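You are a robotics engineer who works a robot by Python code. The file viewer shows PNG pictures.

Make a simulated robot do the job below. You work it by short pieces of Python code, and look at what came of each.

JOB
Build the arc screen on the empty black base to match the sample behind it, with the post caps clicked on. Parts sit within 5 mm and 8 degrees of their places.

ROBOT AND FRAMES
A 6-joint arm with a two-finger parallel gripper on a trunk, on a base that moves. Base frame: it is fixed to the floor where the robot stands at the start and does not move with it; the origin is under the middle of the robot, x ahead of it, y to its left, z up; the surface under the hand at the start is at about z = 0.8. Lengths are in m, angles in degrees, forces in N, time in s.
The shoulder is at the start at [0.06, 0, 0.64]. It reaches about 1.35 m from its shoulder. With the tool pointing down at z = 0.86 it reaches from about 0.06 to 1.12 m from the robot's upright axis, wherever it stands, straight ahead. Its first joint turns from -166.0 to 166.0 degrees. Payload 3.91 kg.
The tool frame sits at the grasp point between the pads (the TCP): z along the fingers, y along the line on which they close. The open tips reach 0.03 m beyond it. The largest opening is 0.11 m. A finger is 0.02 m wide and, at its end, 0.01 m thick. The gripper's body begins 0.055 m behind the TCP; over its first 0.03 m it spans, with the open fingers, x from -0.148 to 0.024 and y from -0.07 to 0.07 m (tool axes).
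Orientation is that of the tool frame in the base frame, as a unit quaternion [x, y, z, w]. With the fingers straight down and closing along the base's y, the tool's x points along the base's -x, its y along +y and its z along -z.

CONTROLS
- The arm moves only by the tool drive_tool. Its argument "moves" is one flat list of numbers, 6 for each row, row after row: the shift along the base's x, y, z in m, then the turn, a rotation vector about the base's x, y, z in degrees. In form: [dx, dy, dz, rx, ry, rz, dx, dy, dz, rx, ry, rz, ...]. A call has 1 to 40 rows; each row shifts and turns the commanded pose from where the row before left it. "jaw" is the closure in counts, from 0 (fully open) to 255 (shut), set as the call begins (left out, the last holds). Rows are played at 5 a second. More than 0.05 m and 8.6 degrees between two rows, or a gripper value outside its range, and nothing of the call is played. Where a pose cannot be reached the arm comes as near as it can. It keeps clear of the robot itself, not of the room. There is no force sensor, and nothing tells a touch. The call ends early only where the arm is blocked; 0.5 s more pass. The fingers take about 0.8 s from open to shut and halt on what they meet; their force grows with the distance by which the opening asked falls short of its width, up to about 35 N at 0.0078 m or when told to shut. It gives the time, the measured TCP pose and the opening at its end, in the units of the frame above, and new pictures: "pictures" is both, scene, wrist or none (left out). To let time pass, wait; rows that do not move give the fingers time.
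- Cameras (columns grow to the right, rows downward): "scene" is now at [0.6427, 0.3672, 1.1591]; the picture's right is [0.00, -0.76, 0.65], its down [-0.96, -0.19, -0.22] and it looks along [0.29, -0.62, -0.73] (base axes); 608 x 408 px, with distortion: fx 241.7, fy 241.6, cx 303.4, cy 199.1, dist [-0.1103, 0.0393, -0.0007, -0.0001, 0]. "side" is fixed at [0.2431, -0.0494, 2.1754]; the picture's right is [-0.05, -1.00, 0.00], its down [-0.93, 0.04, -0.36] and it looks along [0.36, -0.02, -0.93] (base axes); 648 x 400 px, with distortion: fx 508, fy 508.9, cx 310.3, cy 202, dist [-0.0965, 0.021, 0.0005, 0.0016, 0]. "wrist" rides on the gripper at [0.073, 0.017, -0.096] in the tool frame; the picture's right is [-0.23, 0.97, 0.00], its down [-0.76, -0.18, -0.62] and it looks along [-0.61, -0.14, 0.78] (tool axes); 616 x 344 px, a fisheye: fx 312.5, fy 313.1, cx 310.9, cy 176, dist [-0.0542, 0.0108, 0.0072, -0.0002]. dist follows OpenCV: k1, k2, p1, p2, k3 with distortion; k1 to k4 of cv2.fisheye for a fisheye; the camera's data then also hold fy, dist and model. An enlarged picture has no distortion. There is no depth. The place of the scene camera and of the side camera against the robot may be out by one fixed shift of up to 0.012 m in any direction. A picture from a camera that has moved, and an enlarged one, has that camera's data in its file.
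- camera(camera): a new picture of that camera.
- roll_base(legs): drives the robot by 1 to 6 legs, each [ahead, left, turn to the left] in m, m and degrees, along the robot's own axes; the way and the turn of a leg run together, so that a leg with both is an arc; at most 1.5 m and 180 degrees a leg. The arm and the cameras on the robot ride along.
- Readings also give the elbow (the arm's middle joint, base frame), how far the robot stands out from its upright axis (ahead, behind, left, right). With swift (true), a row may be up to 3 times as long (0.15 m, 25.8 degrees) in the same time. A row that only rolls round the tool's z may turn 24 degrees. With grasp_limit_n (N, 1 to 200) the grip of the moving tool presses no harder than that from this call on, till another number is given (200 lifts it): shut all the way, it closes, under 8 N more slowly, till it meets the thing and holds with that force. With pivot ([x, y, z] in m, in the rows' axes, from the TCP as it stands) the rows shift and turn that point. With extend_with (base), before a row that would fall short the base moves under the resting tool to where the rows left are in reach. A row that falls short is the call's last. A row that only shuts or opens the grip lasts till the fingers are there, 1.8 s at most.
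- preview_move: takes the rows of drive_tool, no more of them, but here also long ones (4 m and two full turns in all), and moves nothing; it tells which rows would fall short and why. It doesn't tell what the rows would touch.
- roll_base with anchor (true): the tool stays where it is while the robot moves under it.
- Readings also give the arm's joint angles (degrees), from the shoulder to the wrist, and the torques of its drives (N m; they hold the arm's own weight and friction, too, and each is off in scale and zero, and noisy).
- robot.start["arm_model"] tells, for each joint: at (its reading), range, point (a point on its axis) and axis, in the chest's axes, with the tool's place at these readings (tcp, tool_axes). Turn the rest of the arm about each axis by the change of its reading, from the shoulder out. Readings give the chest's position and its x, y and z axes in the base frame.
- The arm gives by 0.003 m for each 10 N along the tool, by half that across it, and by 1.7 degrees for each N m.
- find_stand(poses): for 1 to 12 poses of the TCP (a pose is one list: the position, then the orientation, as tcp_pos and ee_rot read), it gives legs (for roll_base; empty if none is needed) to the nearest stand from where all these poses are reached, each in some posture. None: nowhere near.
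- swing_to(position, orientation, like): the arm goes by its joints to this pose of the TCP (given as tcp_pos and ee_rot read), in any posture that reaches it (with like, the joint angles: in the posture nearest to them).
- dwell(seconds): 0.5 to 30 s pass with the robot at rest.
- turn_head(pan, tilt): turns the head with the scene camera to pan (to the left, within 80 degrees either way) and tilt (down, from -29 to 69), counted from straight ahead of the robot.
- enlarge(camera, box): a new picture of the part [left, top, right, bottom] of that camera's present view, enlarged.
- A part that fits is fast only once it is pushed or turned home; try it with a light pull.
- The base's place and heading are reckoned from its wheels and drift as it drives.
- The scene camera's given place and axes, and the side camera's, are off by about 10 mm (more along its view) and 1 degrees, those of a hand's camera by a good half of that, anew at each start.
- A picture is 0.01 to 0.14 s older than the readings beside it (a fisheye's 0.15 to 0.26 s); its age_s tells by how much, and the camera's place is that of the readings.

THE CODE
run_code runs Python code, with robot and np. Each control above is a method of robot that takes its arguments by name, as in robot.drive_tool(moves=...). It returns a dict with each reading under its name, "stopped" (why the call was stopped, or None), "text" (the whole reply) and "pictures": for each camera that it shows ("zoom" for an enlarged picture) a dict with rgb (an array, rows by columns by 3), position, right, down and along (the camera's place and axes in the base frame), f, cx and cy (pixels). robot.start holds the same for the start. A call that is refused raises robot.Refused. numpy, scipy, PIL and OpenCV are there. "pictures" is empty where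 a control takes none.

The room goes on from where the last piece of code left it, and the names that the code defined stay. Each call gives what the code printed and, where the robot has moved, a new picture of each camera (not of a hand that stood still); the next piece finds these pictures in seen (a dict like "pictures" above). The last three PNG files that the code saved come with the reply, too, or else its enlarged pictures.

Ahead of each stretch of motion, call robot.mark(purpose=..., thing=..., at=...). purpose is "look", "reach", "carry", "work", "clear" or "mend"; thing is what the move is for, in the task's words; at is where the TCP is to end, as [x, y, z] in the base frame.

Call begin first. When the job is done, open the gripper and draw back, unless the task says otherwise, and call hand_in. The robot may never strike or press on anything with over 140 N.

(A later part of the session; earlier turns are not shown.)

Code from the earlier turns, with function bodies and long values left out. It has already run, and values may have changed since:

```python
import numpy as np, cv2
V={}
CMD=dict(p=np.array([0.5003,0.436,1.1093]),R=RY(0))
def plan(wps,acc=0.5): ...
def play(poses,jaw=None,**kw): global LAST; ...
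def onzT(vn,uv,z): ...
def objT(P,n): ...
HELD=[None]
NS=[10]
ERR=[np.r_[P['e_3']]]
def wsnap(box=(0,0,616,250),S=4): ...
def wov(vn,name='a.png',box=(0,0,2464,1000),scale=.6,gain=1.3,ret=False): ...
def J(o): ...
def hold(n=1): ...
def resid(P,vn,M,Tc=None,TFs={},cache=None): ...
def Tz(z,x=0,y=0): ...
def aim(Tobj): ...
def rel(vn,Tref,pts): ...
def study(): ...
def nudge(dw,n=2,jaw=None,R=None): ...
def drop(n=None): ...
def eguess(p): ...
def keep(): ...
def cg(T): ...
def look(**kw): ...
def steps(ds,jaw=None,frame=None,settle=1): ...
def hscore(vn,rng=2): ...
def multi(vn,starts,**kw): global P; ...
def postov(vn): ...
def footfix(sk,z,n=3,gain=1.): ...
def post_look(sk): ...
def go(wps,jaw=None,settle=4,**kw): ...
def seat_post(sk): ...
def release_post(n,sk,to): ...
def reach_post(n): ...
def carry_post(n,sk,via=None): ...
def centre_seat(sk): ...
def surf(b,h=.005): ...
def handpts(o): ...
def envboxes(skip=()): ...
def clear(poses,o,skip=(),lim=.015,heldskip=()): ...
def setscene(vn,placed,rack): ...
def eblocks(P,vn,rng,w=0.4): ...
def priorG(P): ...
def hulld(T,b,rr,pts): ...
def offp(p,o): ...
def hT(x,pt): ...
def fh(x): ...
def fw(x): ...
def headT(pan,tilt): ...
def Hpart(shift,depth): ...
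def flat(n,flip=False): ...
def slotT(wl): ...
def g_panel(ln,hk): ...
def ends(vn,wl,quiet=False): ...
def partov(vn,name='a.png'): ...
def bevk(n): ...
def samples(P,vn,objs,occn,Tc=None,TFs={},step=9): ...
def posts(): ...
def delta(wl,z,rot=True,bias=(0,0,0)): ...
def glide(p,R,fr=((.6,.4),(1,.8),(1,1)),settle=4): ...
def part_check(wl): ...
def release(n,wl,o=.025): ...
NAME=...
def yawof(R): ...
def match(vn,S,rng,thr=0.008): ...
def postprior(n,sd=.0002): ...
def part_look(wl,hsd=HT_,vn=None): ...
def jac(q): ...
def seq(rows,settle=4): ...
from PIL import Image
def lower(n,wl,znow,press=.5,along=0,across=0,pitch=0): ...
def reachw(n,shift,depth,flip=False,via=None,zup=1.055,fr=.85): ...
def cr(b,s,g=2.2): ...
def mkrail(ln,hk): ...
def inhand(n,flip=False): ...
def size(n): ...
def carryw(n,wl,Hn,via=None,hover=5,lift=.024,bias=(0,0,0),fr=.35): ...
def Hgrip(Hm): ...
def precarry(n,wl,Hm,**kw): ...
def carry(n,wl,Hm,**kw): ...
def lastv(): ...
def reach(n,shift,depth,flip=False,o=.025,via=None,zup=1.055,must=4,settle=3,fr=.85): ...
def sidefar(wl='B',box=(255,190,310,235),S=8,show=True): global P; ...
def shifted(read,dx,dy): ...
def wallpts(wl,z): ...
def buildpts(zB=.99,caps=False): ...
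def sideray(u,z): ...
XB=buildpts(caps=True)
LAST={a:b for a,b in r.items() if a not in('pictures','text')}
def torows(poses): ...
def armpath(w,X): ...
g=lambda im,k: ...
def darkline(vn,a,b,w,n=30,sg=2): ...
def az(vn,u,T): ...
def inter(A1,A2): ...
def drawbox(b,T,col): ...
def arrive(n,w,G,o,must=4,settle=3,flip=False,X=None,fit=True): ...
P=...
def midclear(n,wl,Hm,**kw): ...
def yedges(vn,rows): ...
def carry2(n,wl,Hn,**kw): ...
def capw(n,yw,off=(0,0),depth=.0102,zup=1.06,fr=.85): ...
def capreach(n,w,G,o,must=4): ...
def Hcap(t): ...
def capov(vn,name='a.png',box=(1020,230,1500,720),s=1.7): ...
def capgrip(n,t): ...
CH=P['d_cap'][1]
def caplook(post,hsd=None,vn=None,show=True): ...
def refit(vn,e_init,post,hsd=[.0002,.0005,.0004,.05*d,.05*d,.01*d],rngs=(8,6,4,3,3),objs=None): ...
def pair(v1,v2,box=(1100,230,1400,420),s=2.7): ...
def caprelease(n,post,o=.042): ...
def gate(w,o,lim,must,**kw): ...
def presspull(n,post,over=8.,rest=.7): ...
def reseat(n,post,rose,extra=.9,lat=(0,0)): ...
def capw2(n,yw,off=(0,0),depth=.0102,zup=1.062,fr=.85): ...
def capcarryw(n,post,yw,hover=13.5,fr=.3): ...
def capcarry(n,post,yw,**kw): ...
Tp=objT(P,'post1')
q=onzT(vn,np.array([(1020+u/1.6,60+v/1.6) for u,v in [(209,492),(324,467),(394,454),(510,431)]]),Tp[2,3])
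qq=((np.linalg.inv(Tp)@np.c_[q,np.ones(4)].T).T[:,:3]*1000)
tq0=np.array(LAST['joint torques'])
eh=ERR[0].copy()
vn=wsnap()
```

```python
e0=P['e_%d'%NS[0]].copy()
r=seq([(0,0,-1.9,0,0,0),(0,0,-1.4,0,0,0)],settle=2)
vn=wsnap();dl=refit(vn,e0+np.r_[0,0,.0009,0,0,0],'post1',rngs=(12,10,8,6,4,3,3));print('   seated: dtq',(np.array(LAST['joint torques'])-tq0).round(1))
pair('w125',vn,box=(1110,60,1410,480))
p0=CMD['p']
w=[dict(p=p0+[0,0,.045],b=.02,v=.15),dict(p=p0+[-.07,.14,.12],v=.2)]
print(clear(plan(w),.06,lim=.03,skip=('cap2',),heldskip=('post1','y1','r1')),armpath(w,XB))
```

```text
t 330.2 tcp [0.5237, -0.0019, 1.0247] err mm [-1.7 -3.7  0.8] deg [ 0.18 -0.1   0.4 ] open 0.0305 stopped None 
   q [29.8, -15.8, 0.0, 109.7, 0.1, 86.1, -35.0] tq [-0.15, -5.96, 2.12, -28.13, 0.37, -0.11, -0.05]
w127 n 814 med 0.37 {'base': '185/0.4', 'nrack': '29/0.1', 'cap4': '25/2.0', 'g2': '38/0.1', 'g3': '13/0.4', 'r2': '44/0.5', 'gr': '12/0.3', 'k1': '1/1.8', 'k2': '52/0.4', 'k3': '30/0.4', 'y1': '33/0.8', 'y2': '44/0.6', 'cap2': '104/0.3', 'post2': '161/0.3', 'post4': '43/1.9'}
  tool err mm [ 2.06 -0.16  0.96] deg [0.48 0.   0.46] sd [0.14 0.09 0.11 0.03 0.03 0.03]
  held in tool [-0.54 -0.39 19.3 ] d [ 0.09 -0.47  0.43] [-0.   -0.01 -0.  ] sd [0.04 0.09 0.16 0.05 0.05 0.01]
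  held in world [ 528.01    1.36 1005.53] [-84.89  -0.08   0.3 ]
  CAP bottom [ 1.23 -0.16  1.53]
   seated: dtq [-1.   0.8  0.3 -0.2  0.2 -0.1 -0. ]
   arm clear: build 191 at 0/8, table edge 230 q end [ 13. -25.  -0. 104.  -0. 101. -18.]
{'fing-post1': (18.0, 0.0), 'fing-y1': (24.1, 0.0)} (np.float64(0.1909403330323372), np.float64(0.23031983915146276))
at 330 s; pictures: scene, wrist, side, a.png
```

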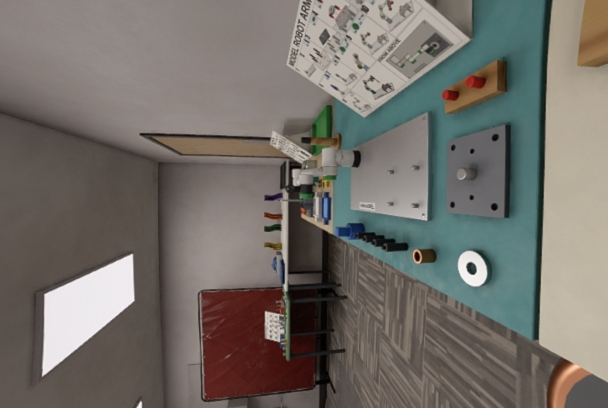

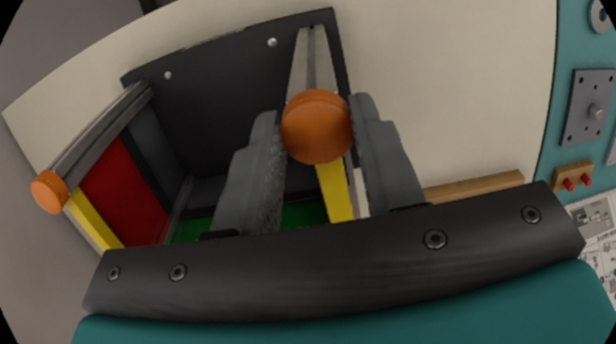

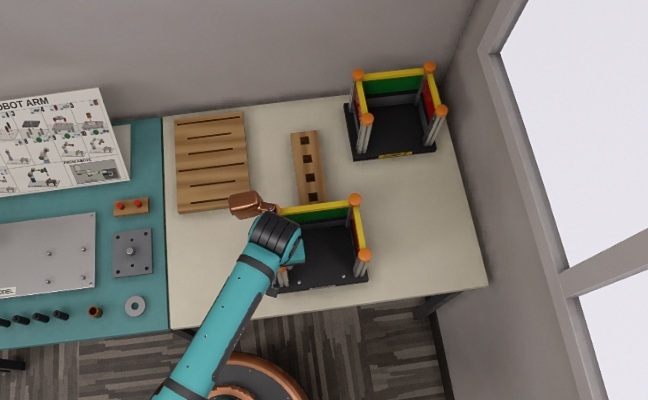

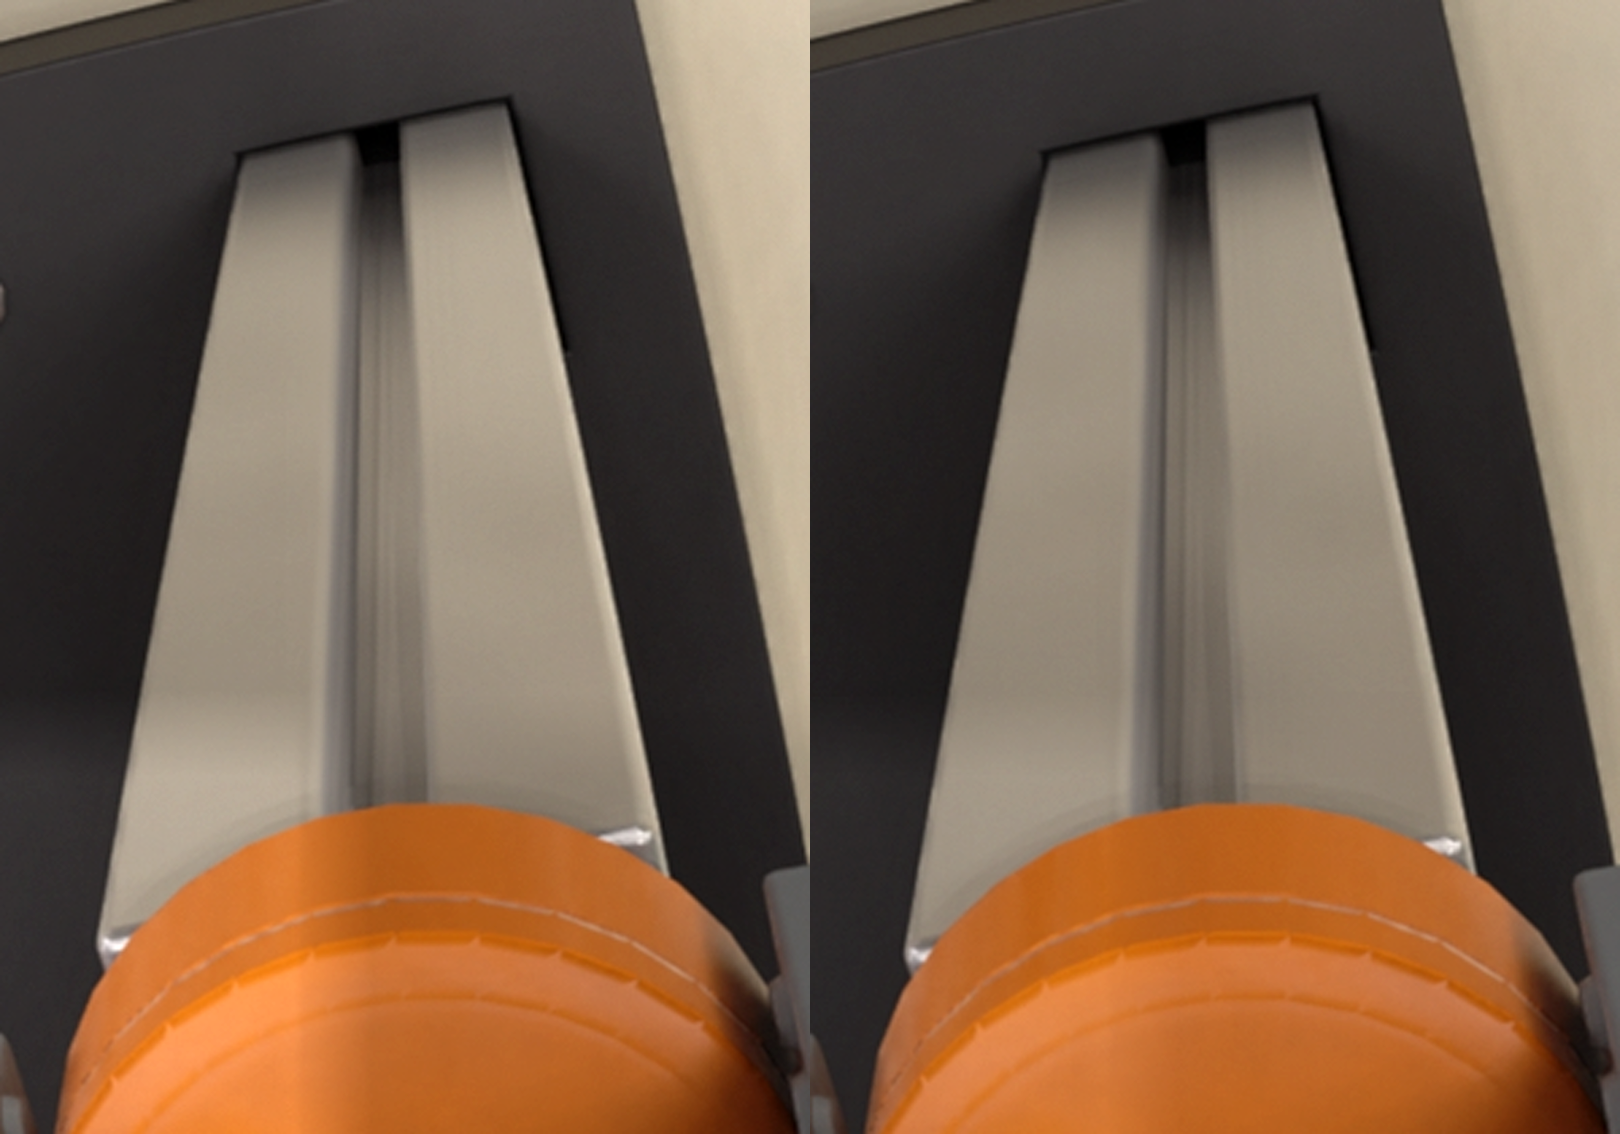

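```python
p0=CMD['p'].copy();pe=p0+[-.02,.16,.10]
w=[dict(p=p0+[0,0,.045],b=.02,v=.15),dict(p=pe,v=.2)]
print(clear(plan(w),.11,lim=.02,skip=('cap2',),heldskip=('post1','y1','r1')),armpath(w,XB))
robot.mark(purpose='clear',thing=NAME['cap2'],at=list(pe))
r=play(hold(),jaw=J(.05));HELD[0]=None;P['o_cap2']=np.r_[P['o_post1'][:2],P['o_post1'][2]+CH+.0004,0,0,0]
r=go(w,jaw=0,settle=3);ERR[0]=eguess(CMD['p'])
a=robot.enlarge(camera='side',box=[255,180,385,305])['pictures']['zoom']['rgb']
b=robot.enlarge(camera='side',box=[330,50,460,175])['pictures']['zoom']['rgb']
print(a.shape,b.shape)
Image.fromarray(np.hstack([cv2.resize(x,(800,770),interpolation=cv2.INTER_CUBIC) for x in(a,b)])).save('a.png')
```

```text
arm clear: build 191 at 0/8, table edge 230 q end [  8. -21.   0. 104.  -0.  98. -13.]
{} (np.float64(0.19067098436451702), np.float64(0.23029533561674786))
t 330.8 tcp [0.5238, -0.0023, 1.0247] err mm [-1.6 -4.1  0.8] deg [ 0.3  -0.09  0.4 ] open 0.0497 stopped None 
   q [29.8, -15.7, 0.0, 109.7, 0.1, 86.2, -35.0] tq [0.51, -8.07, 1.99, -27.55, 0.27, -0.13, -0.05]
t 333.1 tcp [0.5049, 0.1609, 1.1259] err mm [-0.5 -0.9  2. ] deg [ 0.19 -0.33  0.17] open 0.1093 stopped None 
   q [8.4, -21.7, 0.0, 103.5, 0.1, 97.9, -13.5] tq [0.46, 0.28, 2.34, -26.89, 0.27, -0.24, -0.1]
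(398, 648, 3) (398, 648, 3)
at 333 s; pictures: scene, wrist, side, a.png
```

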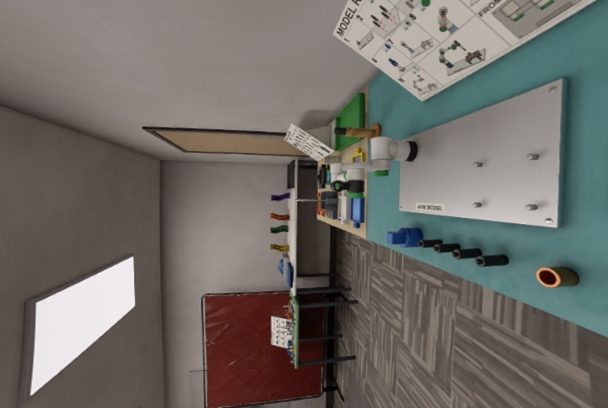

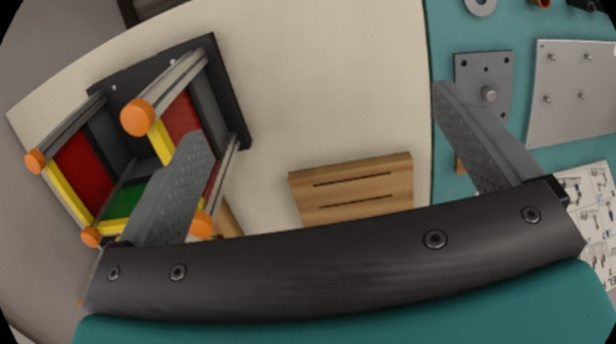

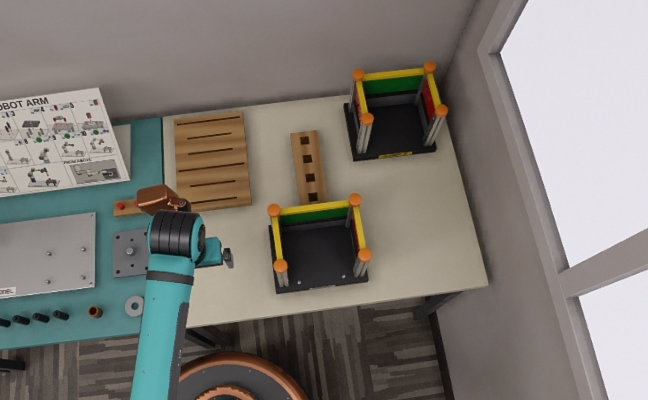

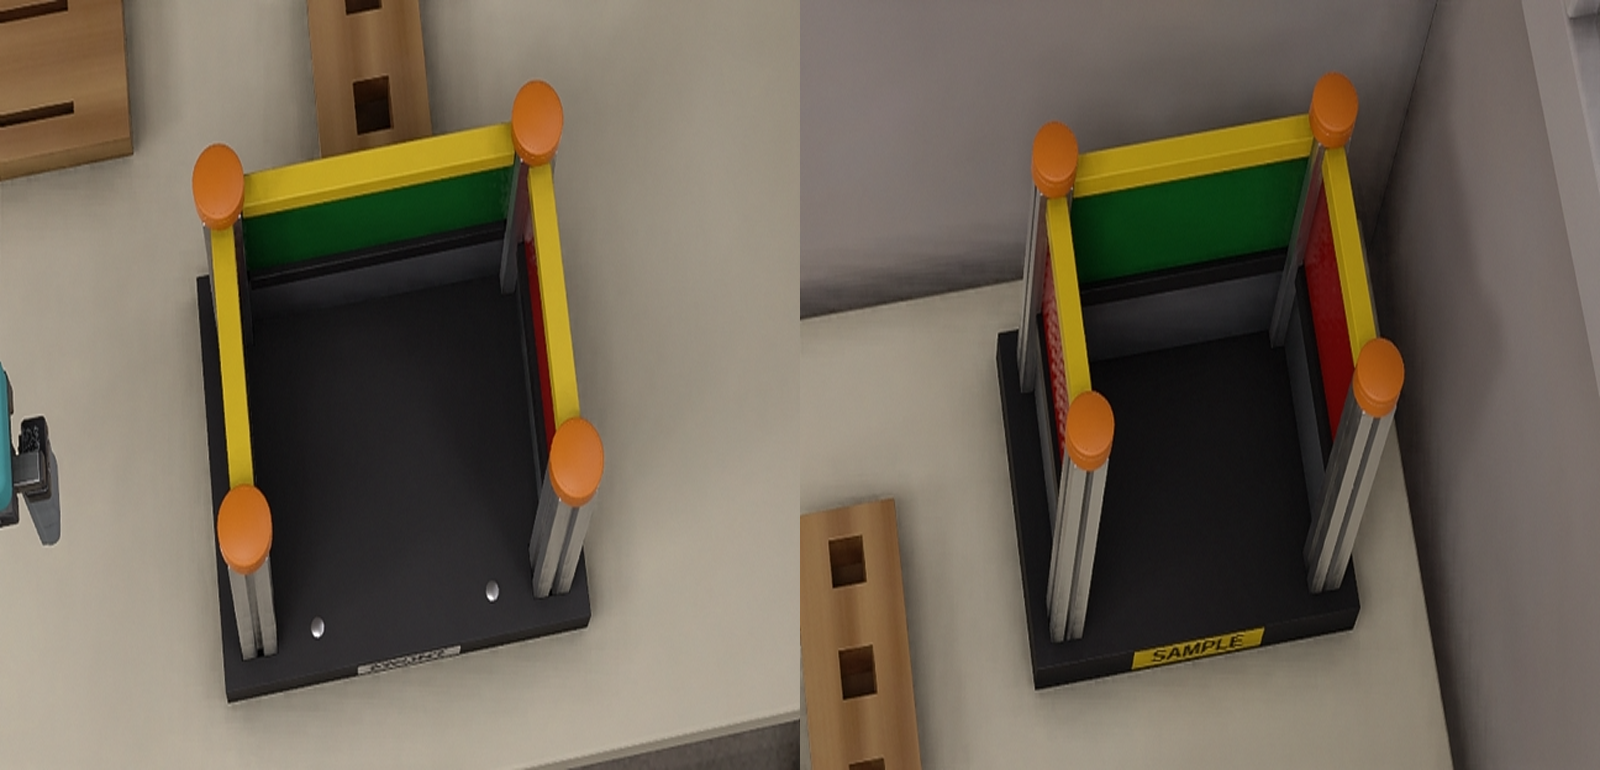

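```python
vn=look(quiet=False,rngs=(18,12,8,5,3))
Image.fromarray(np.hstack([wov(vn,box=(0,60,1100,1000),scale=.8,gain=1.3,ret=True),cv2.resize(V[vn]['rgb'][60:1000,0:1100],(880,752))])).save('a.png')
print(V[vn]['rgb'].shape)
```

```text
w128 n 1331 med 0.52 {'base': '251/0.4', 'prack': '23/0.0', 'nrack': '132/0.4', 'cap1': '7/0.7', 'cap2': '25/1.6', 'cap3': '14/1.0', 'cap4': '24/1.6', 'g1': '33/0.7', 'g2': '27/0.7', 'g3': '9/0.1', 'r1': '18/0.3', 'r2': '30/0.4', 'gr': '10/0.6', 'k1': '76/0.7', 'k2': '64/0.7', 'k3': '24/0.5', 'y1': '22/1.4', 'y2': '102/0.5', 'y3': '26/0.6', 'post1': '127/0.2', 'post2': '165/1.1', 'post3': '61/0.1', 'post4': '61/0.8'}
  tool err mm [1.5  2.39 0.69] deg [ 0.2  -0.45  0.46] sd [0.16 0.13 0.17 0.02 0.03 0.02]
(1376, 2464, 3)
at 333 s; pictures: a.png
```

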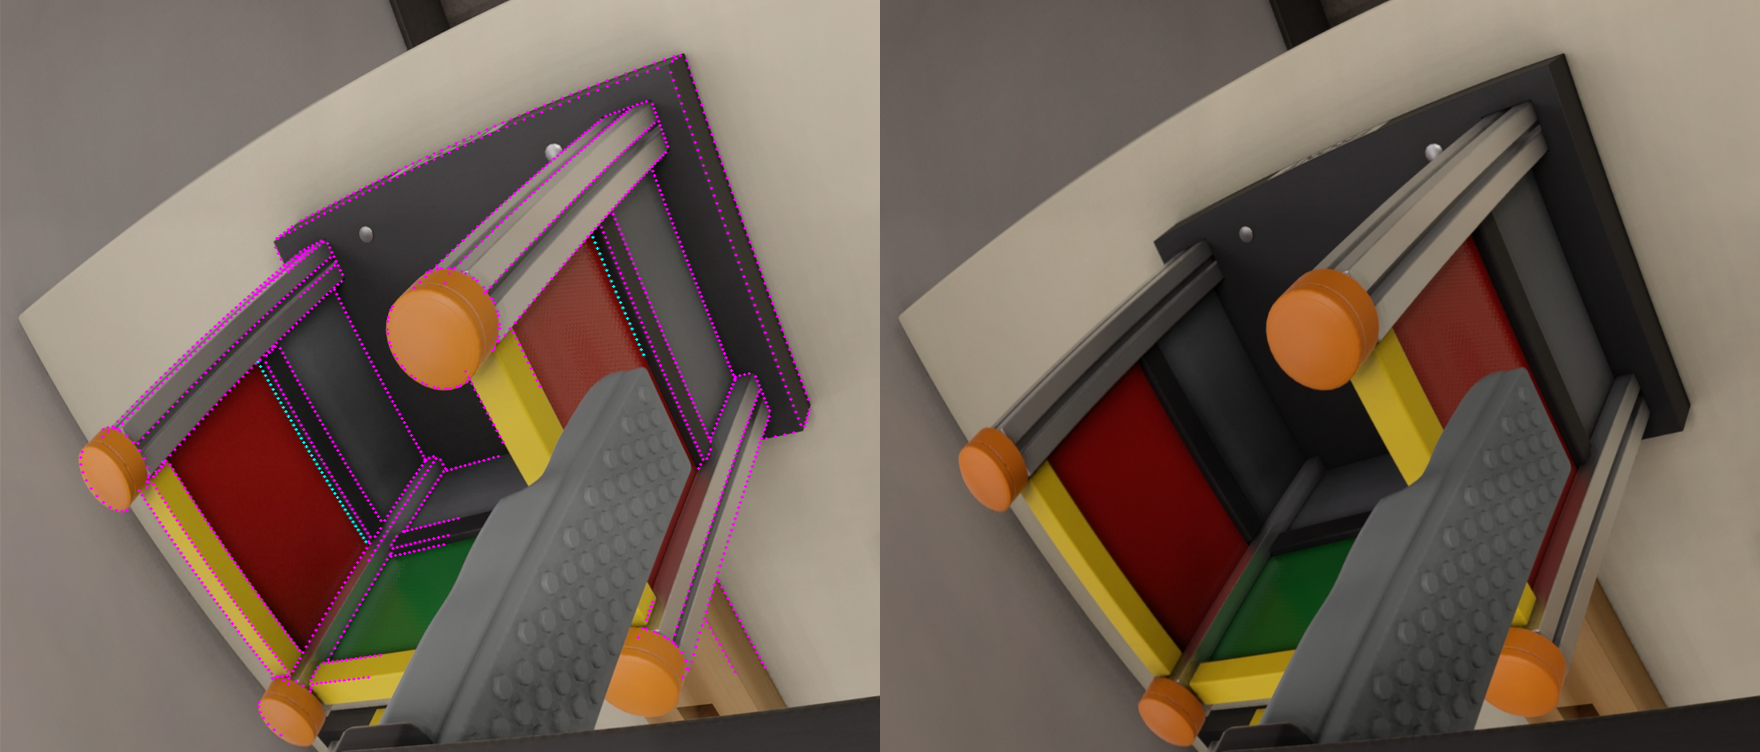

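Request:
hand_in()

```text
Handed in.
```

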